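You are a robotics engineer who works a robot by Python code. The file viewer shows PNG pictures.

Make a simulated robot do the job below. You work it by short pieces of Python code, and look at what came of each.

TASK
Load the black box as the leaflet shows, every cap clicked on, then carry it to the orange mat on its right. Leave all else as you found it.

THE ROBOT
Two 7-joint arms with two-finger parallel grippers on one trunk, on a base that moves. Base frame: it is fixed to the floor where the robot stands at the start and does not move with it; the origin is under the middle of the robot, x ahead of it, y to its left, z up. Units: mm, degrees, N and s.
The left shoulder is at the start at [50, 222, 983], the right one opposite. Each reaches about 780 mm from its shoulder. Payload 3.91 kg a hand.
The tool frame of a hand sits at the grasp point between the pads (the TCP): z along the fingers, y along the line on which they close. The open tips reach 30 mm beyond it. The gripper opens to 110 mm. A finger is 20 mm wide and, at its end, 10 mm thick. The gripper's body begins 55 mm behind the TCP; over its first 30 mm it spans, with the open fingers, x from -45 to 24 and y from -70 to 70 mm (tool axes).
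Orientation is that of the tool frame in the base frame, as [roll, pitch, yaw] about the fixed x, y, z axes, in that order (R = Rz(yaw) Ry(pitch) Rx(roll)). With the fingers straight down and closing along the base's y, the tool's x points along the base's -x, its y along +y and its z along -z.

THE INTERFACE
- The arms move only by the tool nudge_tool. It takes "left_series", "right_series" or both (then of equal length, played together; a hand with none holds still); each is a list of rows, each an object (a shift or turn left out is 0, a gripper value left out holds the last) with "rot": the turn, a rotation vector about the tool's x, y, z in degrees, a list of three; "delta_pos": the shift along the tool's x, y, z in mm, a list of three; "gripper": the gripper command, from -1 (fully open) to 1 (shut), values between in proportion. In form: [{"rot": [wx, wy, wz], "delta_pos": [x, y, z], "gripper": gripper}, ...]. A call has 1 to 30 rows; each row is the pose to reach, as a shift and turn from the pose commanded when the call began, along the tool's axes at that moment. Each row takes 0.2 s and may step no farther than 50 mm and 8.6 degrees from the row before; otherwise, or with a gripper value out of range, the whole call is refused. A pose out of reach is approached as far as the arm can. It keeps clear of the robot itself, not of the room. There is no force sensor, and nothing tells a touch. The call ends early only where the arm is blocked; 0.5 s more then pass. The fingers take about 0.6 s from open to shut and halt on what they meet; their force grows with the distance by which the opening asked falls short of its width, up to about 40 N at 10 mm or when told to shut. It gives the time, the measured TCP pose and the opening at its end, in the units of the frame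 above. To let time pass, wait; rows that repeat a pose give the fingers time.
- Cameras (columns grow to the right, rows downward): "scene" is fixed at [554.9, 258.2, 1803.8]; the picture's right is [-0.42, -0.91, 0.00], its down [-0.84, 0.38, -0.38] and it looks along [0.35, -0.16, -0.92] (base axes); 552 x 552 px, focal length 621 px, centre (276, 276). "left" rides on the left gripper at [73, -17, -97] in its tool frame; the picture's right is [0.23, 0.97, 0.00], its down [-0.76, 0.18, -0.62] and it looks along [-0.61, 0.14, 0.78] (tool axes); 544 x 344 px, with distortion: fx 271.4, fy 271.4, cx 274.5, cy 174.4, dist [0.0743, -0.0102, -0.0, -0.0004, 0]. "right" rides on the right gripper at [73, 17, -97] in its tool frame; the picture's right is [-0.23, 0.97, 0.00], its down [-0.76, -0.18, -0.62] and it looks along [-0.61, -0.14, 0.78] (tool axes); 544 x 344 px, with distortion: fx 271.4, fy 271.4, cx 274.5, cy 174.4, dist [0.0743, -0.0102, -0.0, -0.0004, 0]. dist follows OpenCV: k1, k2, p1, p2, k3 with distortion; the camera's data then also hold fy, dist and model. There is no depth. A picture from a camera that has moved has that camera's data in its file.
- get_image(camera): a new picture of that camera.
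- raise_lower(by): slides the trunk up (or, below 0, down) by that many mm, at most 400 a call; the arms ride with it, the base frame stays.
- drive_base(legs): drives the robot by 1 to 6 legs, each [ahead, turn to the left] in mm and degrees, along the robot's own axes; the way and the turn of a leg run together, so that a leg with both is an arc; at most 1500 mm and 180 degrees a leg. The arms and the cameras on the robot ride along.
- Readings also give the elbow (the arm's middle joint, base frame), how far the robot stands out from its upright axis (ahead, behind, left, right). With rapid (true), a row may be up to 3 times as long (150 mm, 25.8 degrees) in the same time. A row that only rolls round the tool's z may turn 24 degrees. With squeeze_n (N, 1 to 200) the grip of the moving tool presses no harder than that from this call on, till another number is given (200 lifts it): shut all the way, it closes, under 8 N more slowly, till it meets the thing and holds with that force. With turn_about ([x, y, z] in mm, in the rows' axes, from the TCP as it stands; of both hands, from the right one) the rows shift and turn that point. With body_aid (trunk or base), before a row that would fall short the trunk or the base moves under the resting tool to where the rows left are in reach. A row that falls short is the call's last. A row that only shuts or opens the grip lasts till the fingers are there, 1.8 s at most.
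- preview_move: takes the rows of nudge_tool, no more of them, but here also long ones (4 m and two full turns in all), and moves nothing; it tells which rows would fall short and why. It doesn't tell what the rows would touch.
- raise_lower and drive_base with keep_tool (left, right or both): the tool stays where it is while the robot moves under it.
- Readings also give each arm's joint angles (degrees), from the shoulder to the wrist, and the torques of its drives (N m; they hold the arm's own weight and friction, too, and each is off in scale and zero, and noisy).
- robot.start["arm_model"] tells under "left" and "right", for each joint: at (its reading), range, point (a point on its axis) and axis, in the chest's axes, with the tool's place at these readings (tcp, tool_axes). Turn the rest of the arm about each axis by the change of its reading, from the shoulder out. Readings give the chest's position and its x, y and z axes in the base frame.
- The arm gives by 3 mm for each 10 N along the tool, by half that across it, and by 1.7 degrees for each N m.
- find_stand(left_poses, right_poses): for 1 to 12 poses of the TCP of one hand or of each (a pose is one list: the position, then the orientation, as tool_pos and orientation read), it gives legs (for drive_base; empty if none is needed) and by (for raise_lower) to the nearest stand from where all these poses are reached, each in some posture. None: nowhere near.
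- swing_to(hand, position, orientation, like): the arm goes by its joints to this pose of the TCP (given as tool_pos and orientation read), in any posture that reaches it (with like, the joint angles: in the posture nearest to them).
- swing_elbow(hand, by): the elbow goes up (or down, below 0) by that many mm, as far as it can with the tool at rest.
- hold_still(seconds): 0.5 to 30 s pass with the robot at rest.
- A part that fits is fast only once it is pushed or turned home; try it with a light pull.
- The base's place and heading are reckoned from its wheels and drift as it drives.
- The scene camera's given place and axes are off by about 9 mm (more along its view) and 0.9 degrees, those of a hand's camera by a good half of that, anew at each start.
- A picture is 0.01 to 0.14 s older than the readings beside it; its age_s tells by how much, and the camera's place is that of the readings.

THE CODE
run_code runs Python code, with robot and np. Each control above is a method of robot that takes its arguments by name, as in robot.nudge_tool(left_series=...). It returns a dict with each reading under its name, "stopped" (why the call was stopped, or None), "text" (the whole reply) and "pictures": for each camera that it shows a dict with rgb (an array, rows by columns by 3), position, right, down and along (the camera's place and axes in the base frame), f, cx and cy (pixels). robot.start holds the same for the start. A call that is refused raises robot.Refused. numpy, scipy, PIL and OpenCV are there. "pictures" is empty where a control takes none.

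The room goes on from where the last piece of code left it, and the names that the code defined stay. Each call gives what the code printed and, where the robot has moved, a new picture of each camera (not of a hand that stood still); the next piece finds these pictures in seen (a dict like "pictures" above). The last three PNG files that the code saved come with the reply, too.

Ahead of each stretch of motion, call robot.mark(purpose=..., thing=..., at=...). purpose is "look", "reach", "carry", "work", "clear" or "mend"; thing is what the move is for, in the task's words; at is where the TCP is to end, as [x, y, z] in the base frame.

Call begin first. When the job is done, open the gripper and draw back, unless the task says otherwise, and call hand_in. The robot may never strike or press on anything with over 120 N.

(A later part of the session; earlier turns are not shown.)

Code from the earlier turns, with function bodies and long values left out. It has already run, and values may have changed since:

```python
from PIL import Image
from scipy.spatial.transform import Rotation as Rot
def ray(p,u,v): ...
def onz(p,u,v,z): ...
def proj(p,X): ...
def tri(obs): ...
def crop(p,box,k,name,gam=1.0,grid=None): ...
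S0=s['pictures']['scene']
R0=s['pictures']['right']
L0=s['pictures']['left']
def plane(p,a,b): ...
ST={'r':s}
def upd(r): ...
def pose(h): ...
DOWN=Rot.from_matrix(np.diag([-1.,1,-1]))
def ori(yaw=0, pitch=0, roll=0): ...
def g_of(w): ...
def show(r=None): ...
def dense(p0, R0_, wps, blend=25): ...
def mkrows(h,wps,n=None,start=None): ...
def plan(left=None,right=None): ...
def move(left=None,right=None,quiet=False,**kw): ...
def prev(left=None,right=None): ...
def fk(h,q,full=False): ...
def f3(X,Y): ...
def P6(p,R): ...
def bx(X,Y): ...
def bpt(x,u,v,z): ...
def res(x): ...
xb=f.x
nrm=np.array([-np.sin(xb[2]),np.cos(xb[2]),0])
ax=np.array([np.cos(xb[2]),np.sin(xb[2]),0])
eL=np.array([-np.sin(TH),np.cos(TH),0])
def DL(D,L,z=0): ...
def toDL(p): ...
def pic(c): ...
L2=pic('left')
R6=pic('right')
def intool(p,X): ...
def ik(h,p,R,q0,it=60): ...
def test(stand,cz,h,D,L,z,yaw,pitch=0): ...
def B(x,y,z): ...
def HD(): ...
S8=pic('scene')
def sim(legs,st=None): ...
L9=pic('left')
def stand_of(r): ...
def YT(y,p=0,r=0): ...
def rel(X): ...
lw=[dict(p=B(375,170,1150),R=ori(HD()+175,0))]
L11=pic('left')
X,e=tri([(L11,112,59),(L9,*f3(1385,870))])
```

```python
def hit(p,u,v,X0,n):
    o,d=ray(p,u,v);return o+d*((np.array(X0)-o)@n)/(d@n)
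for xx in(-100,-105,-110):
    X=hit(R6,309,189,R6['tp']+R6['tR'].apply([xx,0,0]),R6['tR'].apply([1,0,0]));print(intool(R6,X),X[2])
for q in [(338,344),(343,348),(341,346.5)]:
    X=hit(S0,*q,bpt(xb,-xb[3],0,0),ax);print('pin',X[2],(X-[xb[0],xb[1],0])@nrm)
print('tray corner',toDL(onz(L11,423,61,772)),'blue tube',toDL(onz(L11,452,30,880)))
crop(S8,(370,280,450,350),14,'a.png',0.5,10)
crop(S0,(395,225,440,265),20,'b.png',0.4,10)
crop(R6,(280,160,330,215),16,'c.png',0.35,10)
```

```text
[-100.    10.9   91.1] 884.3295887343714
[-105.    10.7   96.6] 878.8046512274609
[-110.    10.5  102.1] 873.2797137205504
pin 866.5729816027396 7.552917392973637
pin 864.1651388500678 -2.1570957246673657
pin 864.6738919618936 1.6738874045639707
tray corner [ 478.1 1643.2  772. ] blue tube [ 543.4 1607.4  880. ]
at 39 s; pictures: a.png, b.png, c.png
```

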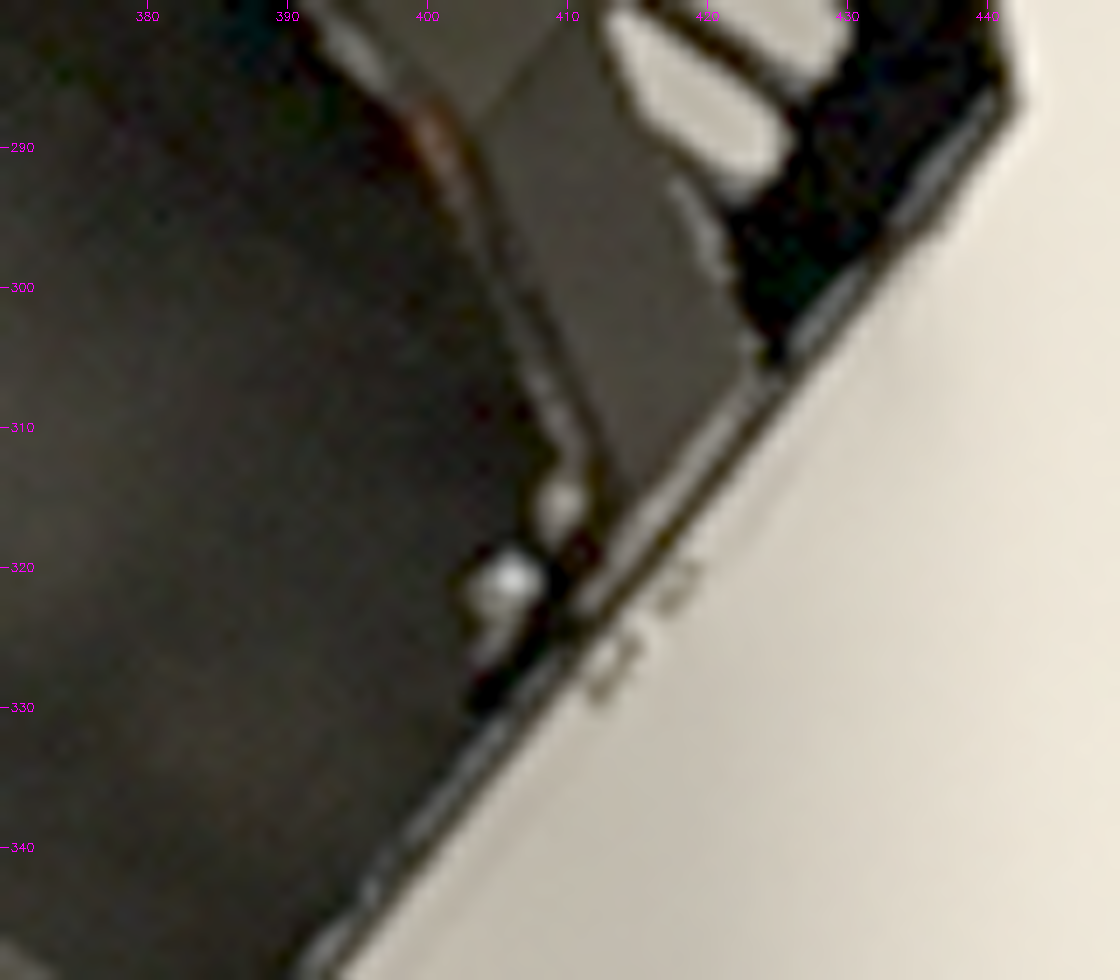

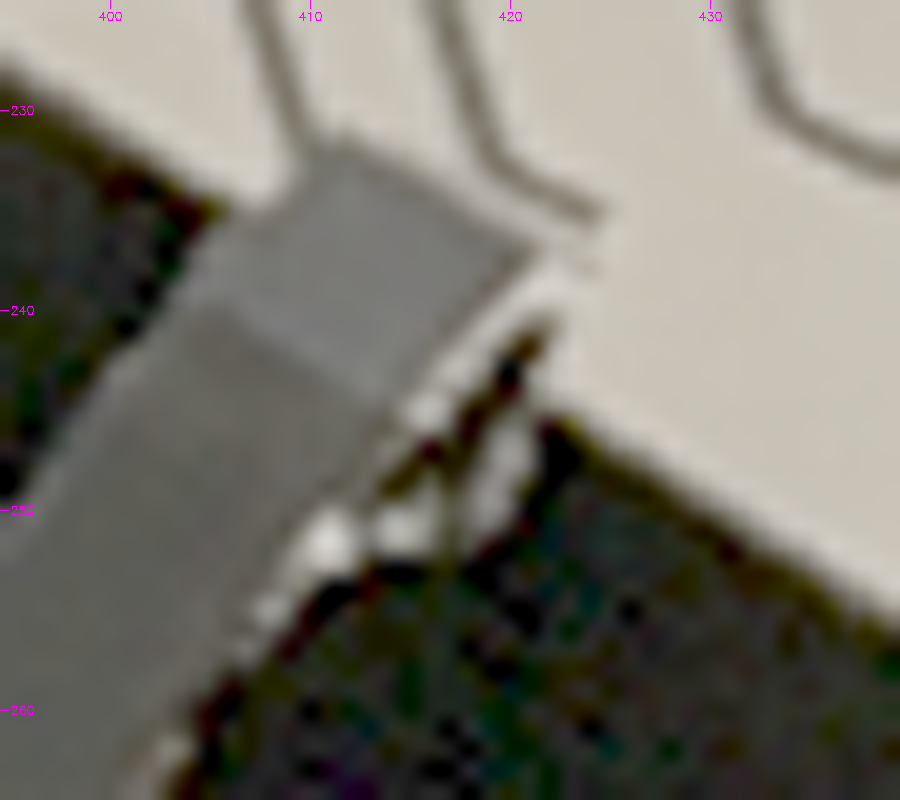

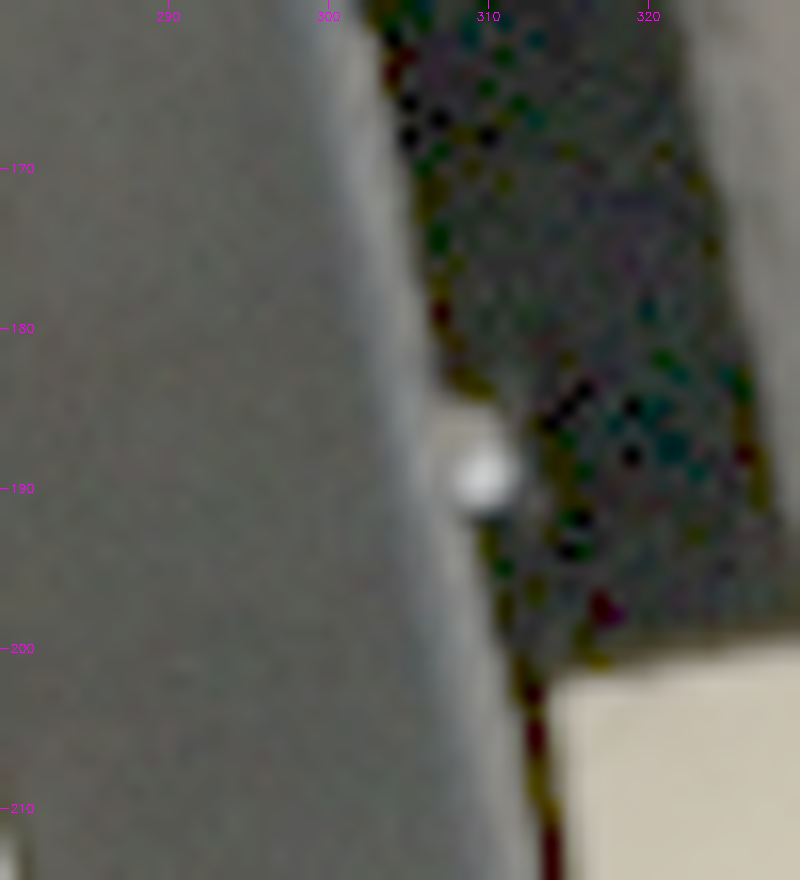

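```python
robot.mark(purpose='mend',thing='black box',at=[float(x) for x in DL(20,1555,1092)])
r=upd(robot.raise_lower(by=-80));print(r['stopped'],r['stands out'])
legs=[[13,0],[10,-48]];print(sim(legs))
r=upd(robot.drive_base(legs=legs));show();print(toDL(r['robot x, y, heading']))
L12=pic('left');R12=pic('right')
```

```text
None [579.0, 293.0, 487.0, 414.0]
[(406, 1974, -64.5), (407, 1965, -112.5)]
t 43.4 stopped None base [1293.1, 1084.3, -125.4] chest [1290.1, 1085.2, 1100.1]
  left [1218.6, 679.4, 1070.8] [180.0, 0.1, -130.4] w 110.1 q [123.4, 46.6, -98.5, 111.1, -63.0, 96.8, 59.2] elb [1502.3, 647.8, 1217.4]
  right [823.7, 766.3, 1090.4] [-179.8, 0.0, 60.0] w 19.1 q [109.0, 29.2, -86.8, 65.2, -79.9, 108.1, -147.2] elb [828.9, 1038.3, 1191.2]
[ 405.8 1961.3 -125.4]
at 43 s; pictures: scene, right, left
```

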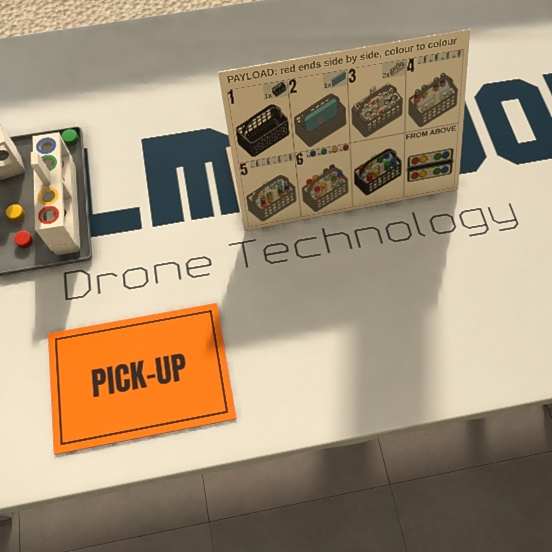

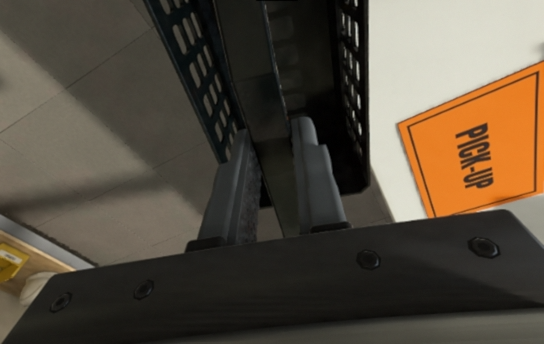

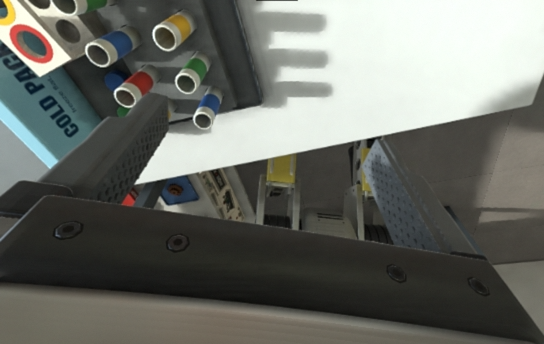

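```python
print('edge',[toDL(onz(L12,*q,765)) for q in [(140,183),(370,139),(532,104)]],'tray',toDL(onz(L12,261,104,772)))
lw=[dict(p=DL(570,1370,1075),R=YT(95))]
rw=[dict(p=DL(250,1556,1050),R=YT(-93)),dict(p=DL(335,1560,1000),R=YT(-90)),dict(p=DL(335,1560,975.5),v=13)]
prev(left=lw,right=rw)
robot.mark(purpose='carry',thing='black box',at=[float(x) for x in DL(335,1560,975.5)])
r=move(left=lw,right=rw)
L13=pic('left');R13=pic('right')
crop(L13,(0,0,544,344),3,'l.png',0.8,50)
```

```text
edge [array([ 741.3, 1748.4,  765. ]), array([ 308.6, 1754.1,  765. ]), array([  76.8, 1751.5,  765. ])] tray [ 470.8 1644.6  772. ]
every row is in reach
t 45.9 stopped None base [1293.0, 1084.3, -125.4] chest [1290.4, 1086.2, 1099.2]
  left [1316.4, 469.2, 1073.8] [-179.9, 0.3, -98.6] w 110.1 q [120.3, 53.4, -106.1, 73.5, -75.3, 103.5, 46.0] elb [1528.5, 645.4, 1191.2]
  right [1130.8, 709.0, 976.0] [-179.9, 0.1, 76.7] w 19.2 q [102.3, -1.1, -91.8, 81.4, -77.6, 89.9, -119.7] elb [934.1, 920.7, 1161.0]
at 46 s; pictures: scene, right, left, l.png
```

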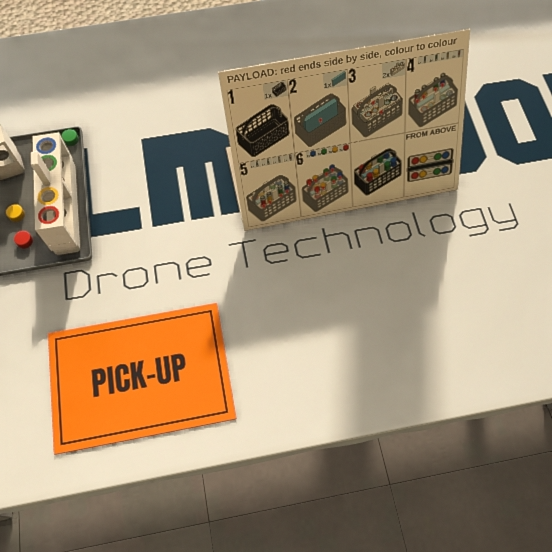

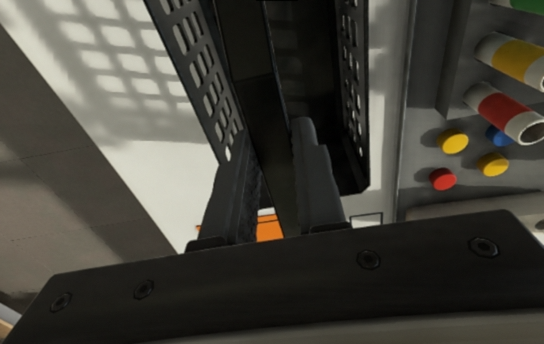

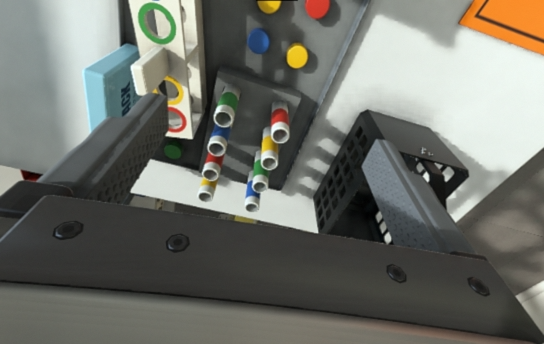

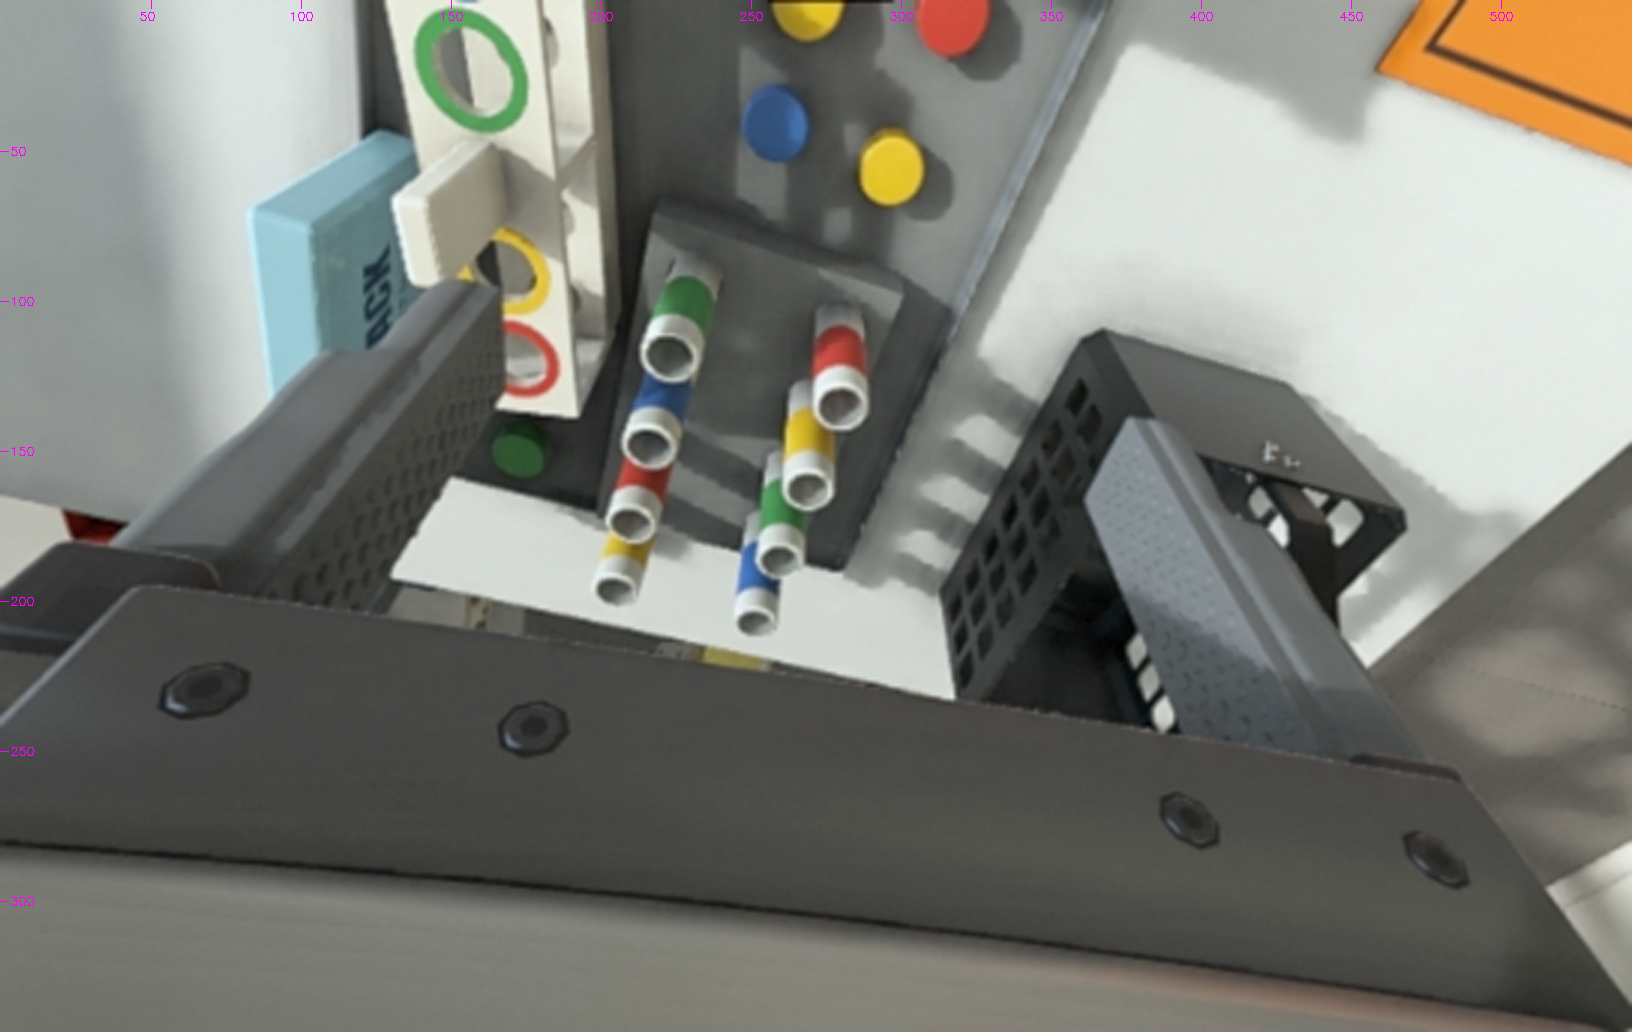

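```python
crop(L13,(305,95,485,245),8,'a.png',0.55,10)
print('bottom',[toDL(onz(L13,*q,765)) for q in [(367,110),(360,114),(429,128),(314,197)]])
for q in [(426,151.5),(468,171),(397,152)]:
    print(toDL(hit(L13,*q,DL(335,1455),eL)))
p0,Q0=pose('right');PIV=p0+[0,0,-109]
def swing(a):
    Rr=Rot.from_rotvec(-eL*np.radians(a))
    return dict(p=PIV+Rr.apply(p0-PIV),R=Rr*Q0,av=5)
print(toDL(swing(15)['p']))
prev(right=[swing(a) for a in range(5,66,5)])
```

```text
bottom [array([ 393.4, 1437.1,  765. ]), array([ 400.5, 1446.5,  765. ]), array([ 281., 1436.,  765.]), array([ 398.5, 1639.1,  765. ])]
[ 296.6 1455.   814.1]
[ 238.8 1455.   840.4]
[ 358.2 1455.   842.8]
[ 306.  1558.7  972.3]
every row is in reach
at 46 s; pictures: scene, a.png
```

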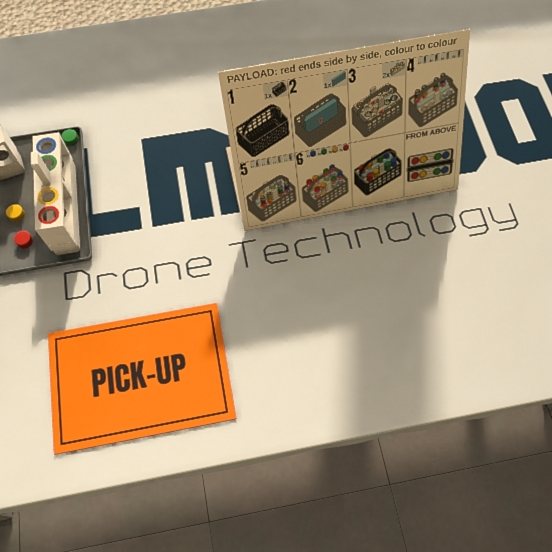

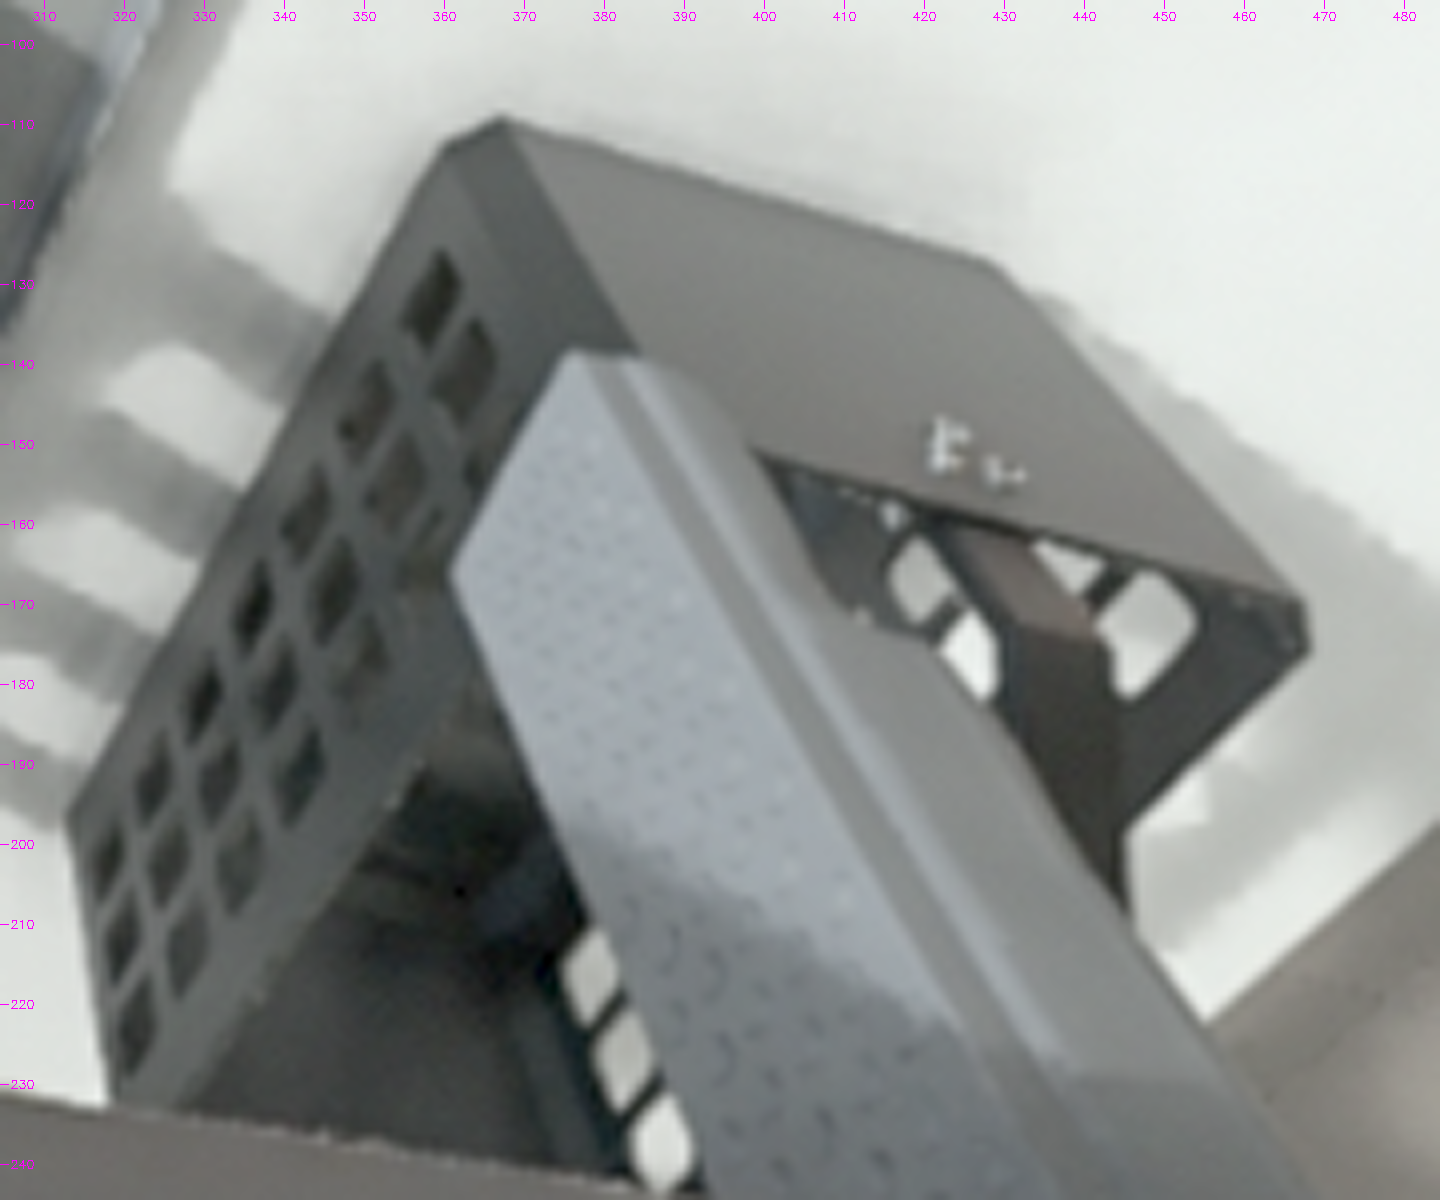

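```python
NOM={}
for h,p in(('left',L13),('right',R13)):
    Ri=p['tR'].inv()
    NOM[h]=(Ri.apply(p['position']-p['tp']),np.array([Ri.apply(p[k]) for k in('right','down','along')]))
    np.set_printoptions(precision=4);print(h,*NOM[h]);np.set_printoptions(precision=1)
def toolcam(h):
    t,M=NOM[h];return dict(L13,position=t,right=M[0],down=M[1],along=M[2])
for h,w in(('left',110.1),('right',109.9),('right',59.6),('right',44.5),('right',19.2)):
    print(h,w,proj(toolcam(h),[[10,-w/2,30],[-10,-w/2,30],[10,w/2,30],[-10,w/2,30]]).round(1).tolist())
def two(p,b1,b2,k,name,gam=.7):
    crop(p,b1,k,'_1.png',gam,5);crop(p,b2,k,'_2.png',gam,5)
    Image.fromarray(np.hstack([np.array(Image.open('_1.png')),np.array(Image.open('_2.png'))])).save(name)
two(L2,(135,85,185,140),(352,128,402,183),16,'a.png')
two(R0,(145,135,195,190),(372,88,422,143),16,'b.png')
crop(L0,(135,85,185,140),16,'c.png',.8,5)
```

```text
left [ 71.7708 -16.46   -96.7485] [[ 0.2259  0.9742 -0.0013]
 [-0.7627  0.1761 -0.6223]
 [-0.606   0.1416  0.7826]]
right [ 73.2894  15.8621 -96.7559] [[-0.228   0.9737 -0.0018]
 [-0.762  -0.1796 -0.6222]
 [-0.6061 -0.1406  0.7828]]
left 110.1 [[165.6, 93.2], [166.6, 129.7], [378.4, 138.5], [362.3, 167.7]]
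right 109.9 [[172.6, 141.1], [188.5, 169.8], [383.7, 95.7], [382.8, 131.7]]
right 59.6 [[217.2, 131.9], [229.7, 161.9], [330.5, 107.6], [334.2, 141.4]]
right 44.5 [[230.8, 129.0], [242.3, 159.4], [315.3, 110.9], [320.2, 144.1]]
right 19.2 [[254.1, 124.1], [263.8, 155.2], [290.4, 116.3], [297.4, 148.6]]
at 46 s; pictures: _2.png, b.png, c.png
```

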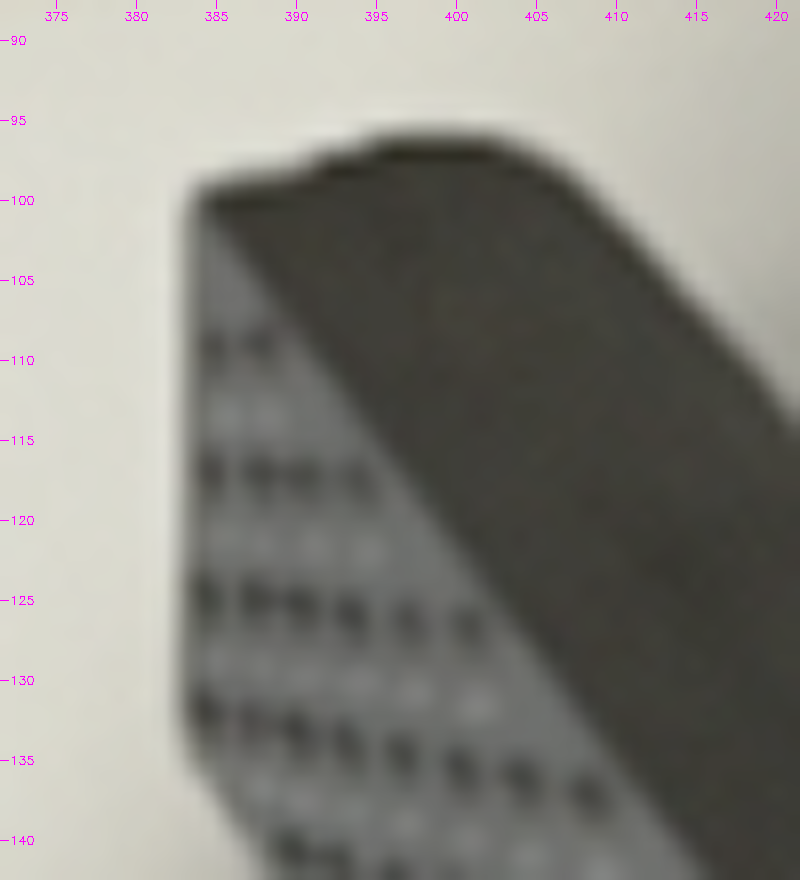

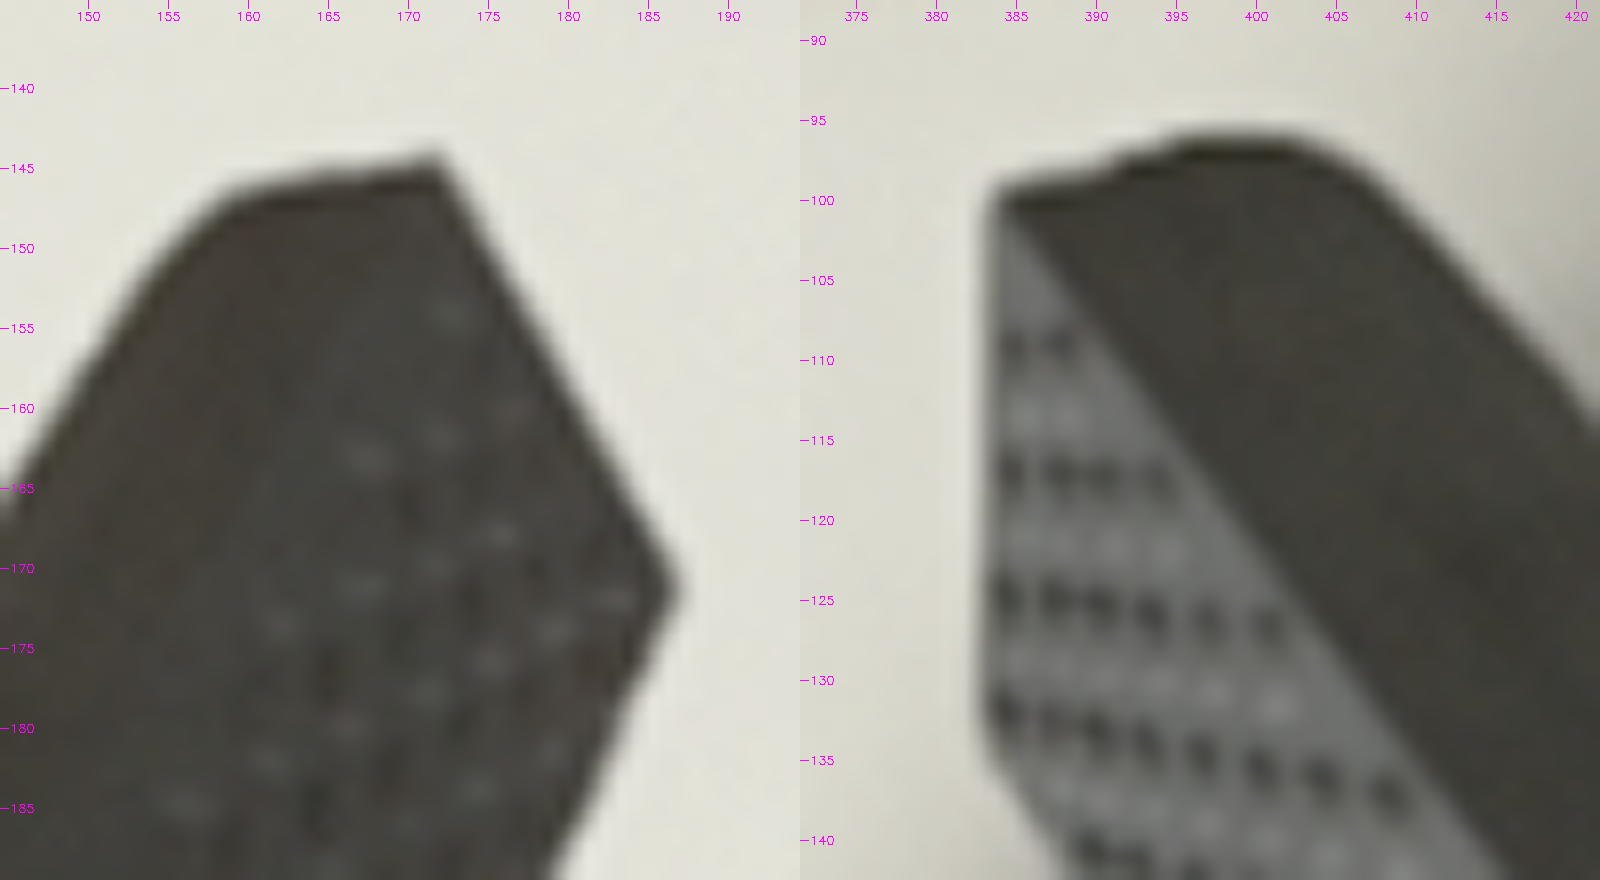

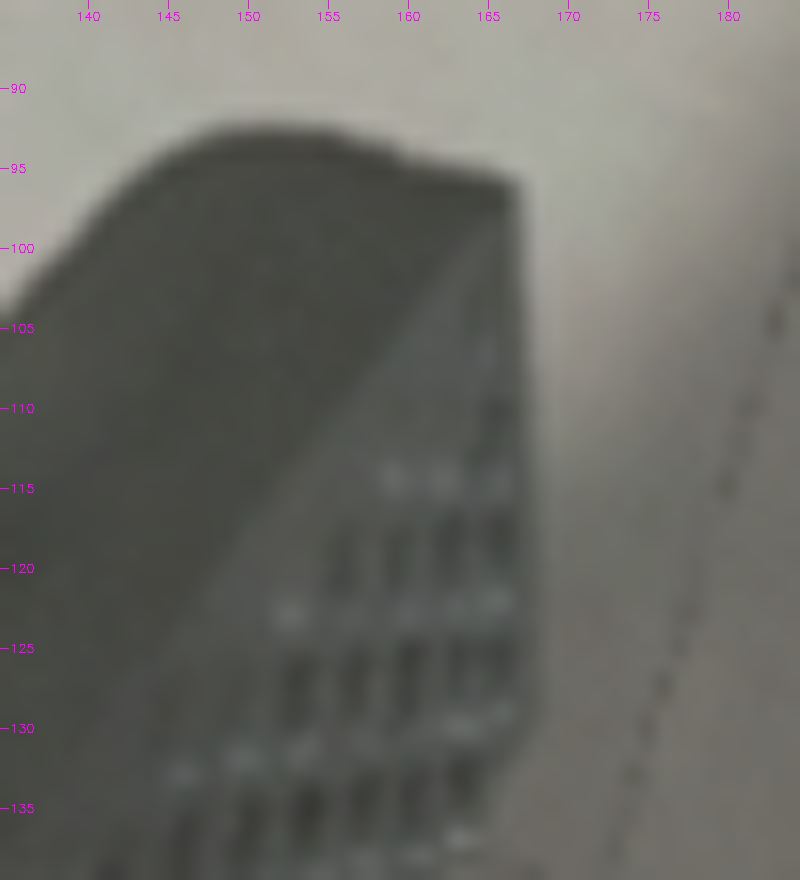

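```python
PIV=p0+[0,0,-113]
robot.mark(purpose='work',thing='handle of the black box',at=[float(x) for x in swing(60)['p']])
r=move(right=[swing(a) for a in (4.6,9.3,14)])
L14=pic('left');R14=pic('right')
print(robot.get_image(camera='left').keys())
crop(L14,(305,95,485,245),8,'a.png',0.55,10)
```

```text
t 46.9 stopped None base [1293.0, 1084.3, -125.4] chest [1290.8, 1086.6, 1099.3]
  left [1314.6, 471.4, 1073.1] [-179.9, -0.1, -98.5] w 110.1 q [120.4, 53.5, -106.1, 73.7, -75.3, 103.4, 46.1] elb [1530.7, 646.8, 1193.7]
  right [1103.4, 717.3, 981.0] [166.6, 0.4, 76.5] w 19.1 q [97.4, 10.5, -87.0, 87.5, -75.6, 83.3, -124.7] elb [881.8, 954.8, 1138.8]
dict_keys(['stopped', 'text', 'taken', 'pictures'])
at 47 s; pictures: scene, right, a.png
```

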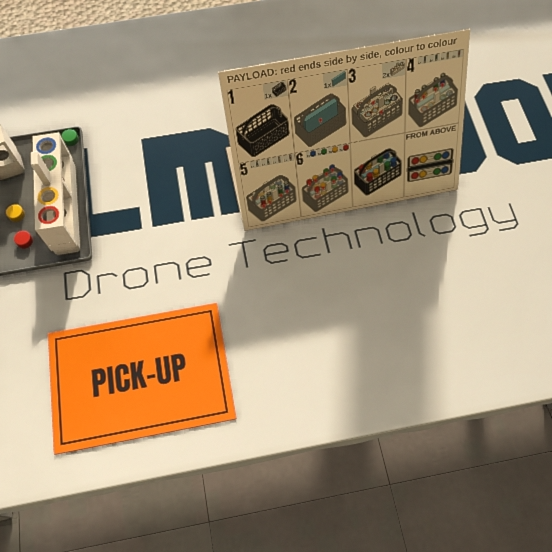

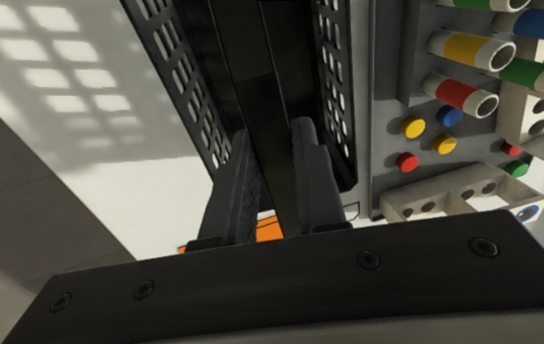

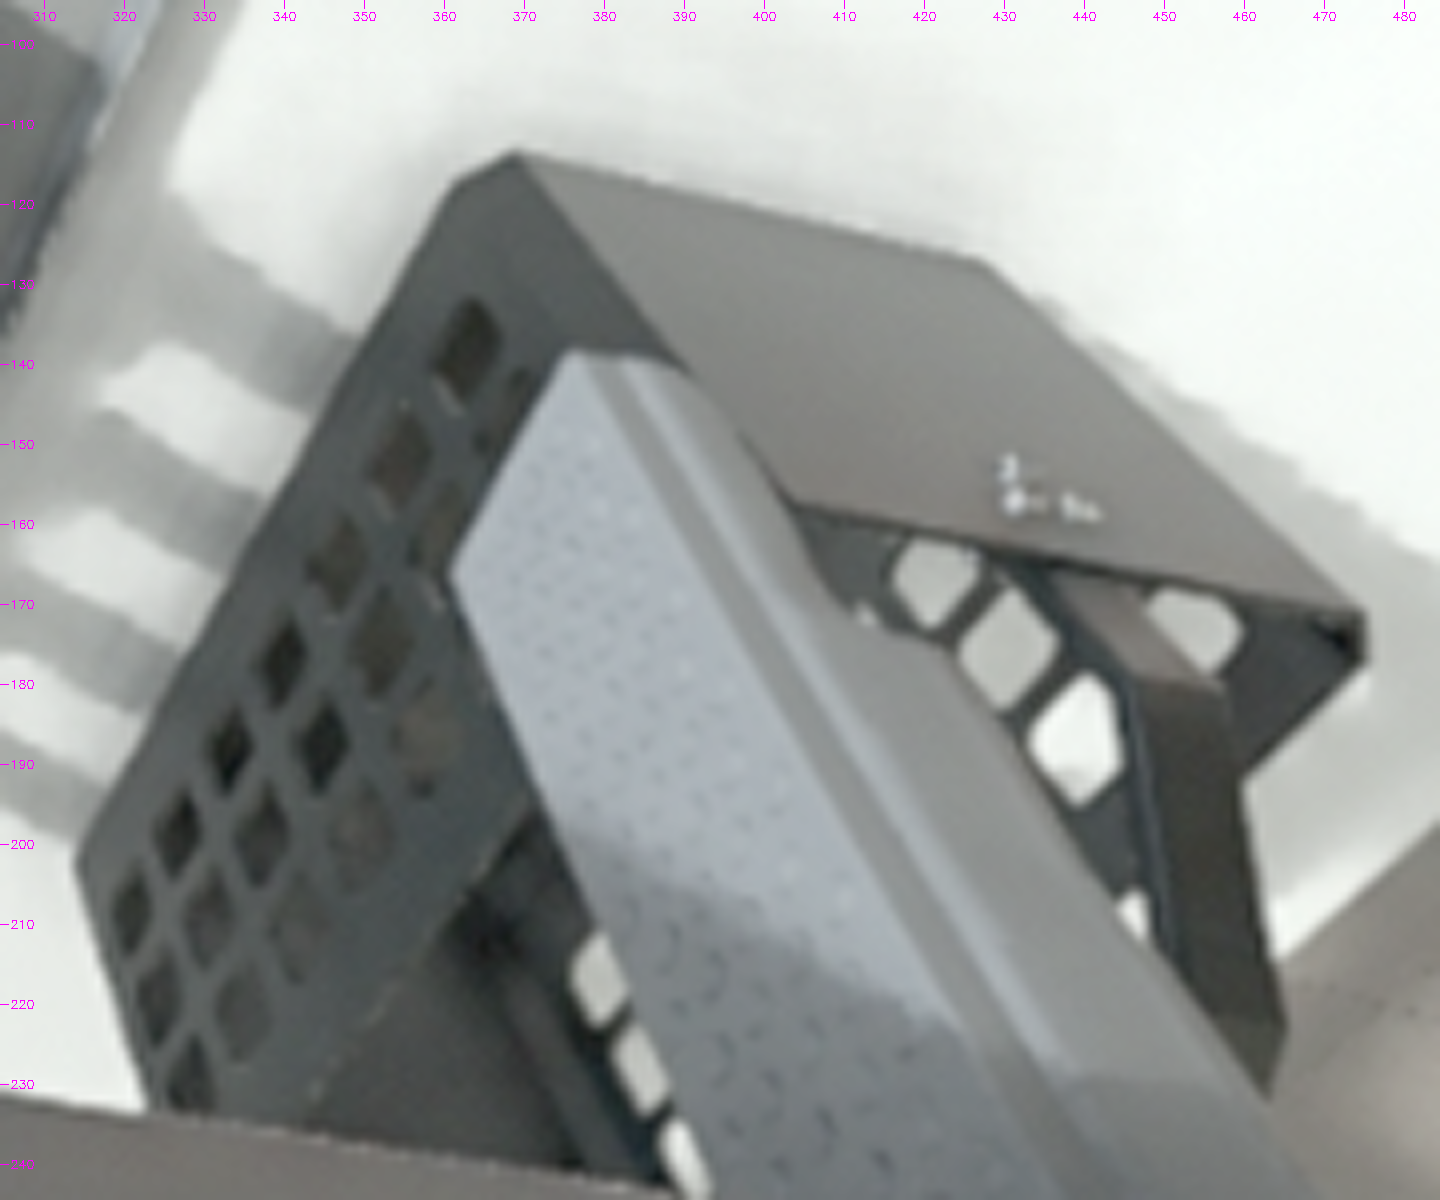

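```python
CMD={}
def plan(left=None,right=None,cmd=False):
    d={h:w for h,w in(('left',left),('right',right)) if w}
    st={h:(CMD[h] if cmd and h in CMD else pose(h)) for h in d}
    n=max(len(mkrows(h,w,None,st[h])) for h,w in d.items())
    ends={}
    for h,w in d.items():
        P,Q,T,_=dense(*st[h],w);ends[h]=(P[-1],Q[len(P)-1])
    ST['ends']=ends
    return {h+'_series':mkrows(h,w,n,st[h]) for h,w in d.items()}
def move(left=None,right=None,quiet=False,cmd=False,**kw):
    a=plan(left,right,cmd)
    r=upd(robot.nudge_tool(**a,**kw))
    CMD.update(ST['ends'])
    if r['stopped']:
        for h in ST['ends']: CMD[h]=pose(h)
        print(r['text'][-400:])
    if not quiet or r['stopped']: show(r)
    return r
def show(r=None):
    r=r or ST['r']
    print('t',r['time'],'stopped',r['stopped'],'chest',r['chest position'])
    for h in('left','right'):
        p,Q=pose(h);e=(Rot.from_euler('z',13.3,degrees=True)*Q*DOWN.inv()).as_euler('yxz',degrees=True)
        dv=''
        if h in CMD: dv='dev '+str(toDL(p)-toDL(CMD[h][0]))
        print(' ',h,'DL',toDL(p),'yaw %.1f pitch %.1f roll %.1f'%(e[2],-e[0],e[1]),'w',r[h+'_width'],dv,'q',np.array(r[h+'_joint angles']).round(0).tolist())
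w=swing(14);CMD['right']=(w['p'],w['R'])
robot.mark(purpose='work',thing='handle of the black box',at=[float(x) for x in swing(-6)['p']])
r=move(right=[swing(a) for a in (9,4,0,-3,-6)],cmd=True)
L15=pic('left');R15=pic('right')
crop(L15,(305,95,485,245),8,'a.png',0.55,10)
```

```text
t 48.2 stopped None chest [1290.4, 1086.6, 1099.2]
  left DL [ 568.  1368.6 1073.6] yaw 94.8 pitch -0.0 roll -0.2 w 110.1  q [120.0, 54.0, -106.0, 74.0, -75.0, 103.0, 46.0]
  right DL [ 346.3 1560.   979.7] yaw -90.3 pitch 0.1 roll -5.4 w 18.6 dev [0.3 1.3 4.3] q [104.0, -6.0, -93.0, 78.0, -78.0, 94.0, -119.0]
at 48 s; pictures: scene, right, a.png
```

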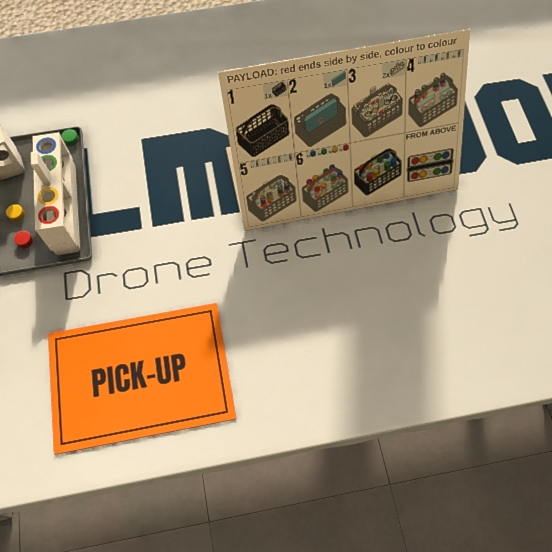

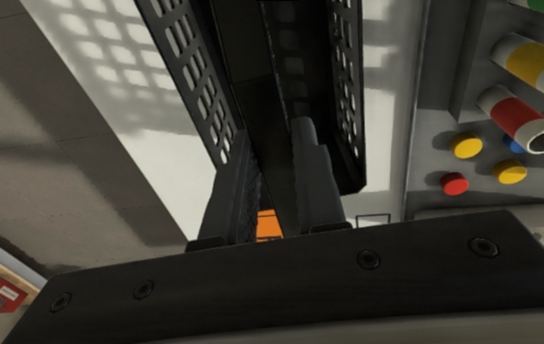

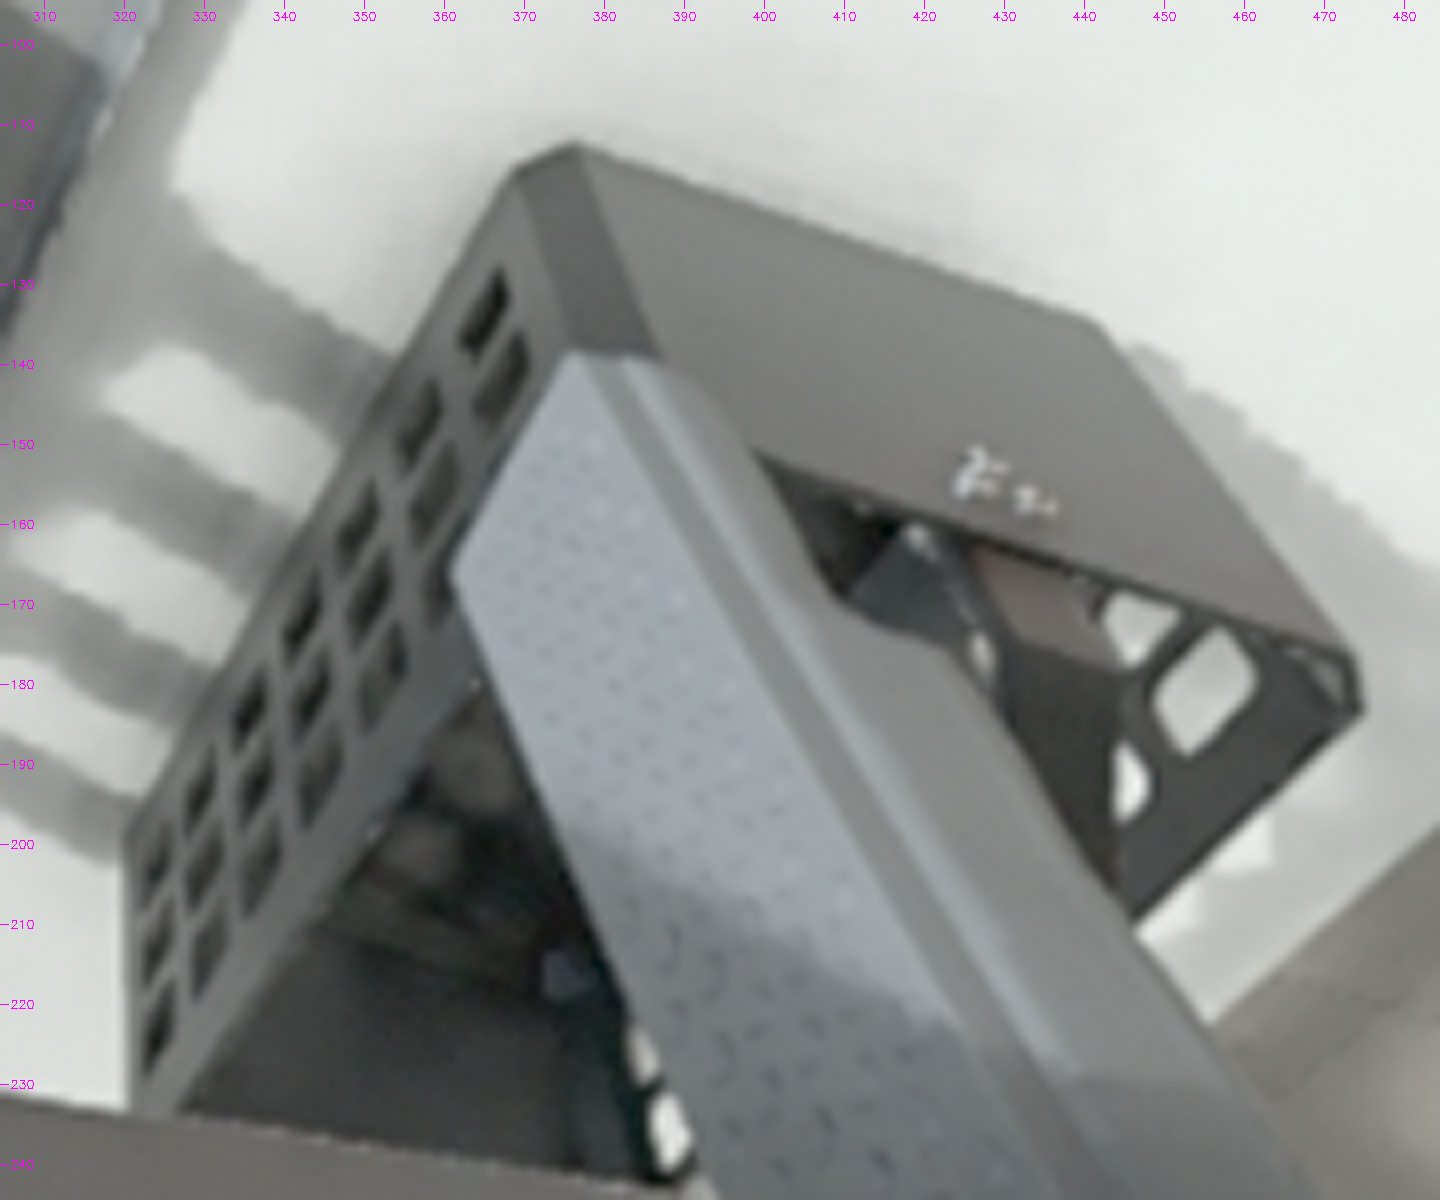

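```python
robot.mark(purpose='clear',thing='black box',at=[float(x) for x in DL(300,1558,1030)])
w=swing(0)
r=move(right=[dict(p=w['p']+[0,0,0.5],R=w['R'],av=4),dict(w=40,n=3)],cmd=True)
L16=pic('left');R16=pic('right')
crop(L16,(70,20,210,160),9,'a.png',0.9,10)
crop(L12,(0,0,160,200),7,'b.png',0.8,10)
crop(R16,(0,0,544,344),3,'c.png',0.6,50)
```

```text
t 49.3 stopped None chest [1290.4, 1086.2, 1099.2]
  left DL [ 568.3 1368.2 1073.6] yaw 94.8 pitch -0.0 roll -0.2 w 110.1  q [120.0, 54.0, -106.0, 74.0, -75.0, 104.0, 46.0]
  right DL [ 334.4 1559.7  977.9] yaw -90.0 pitch -0.1 roll -0.0 w 39.7 dev [0.2 1.  1.4] q [102.0, -1.0, -91.0, 81.0, -78.0, 90.0, -120.0]
at 49 s; pictures: scene, right, a.png, b.png, c.png
```

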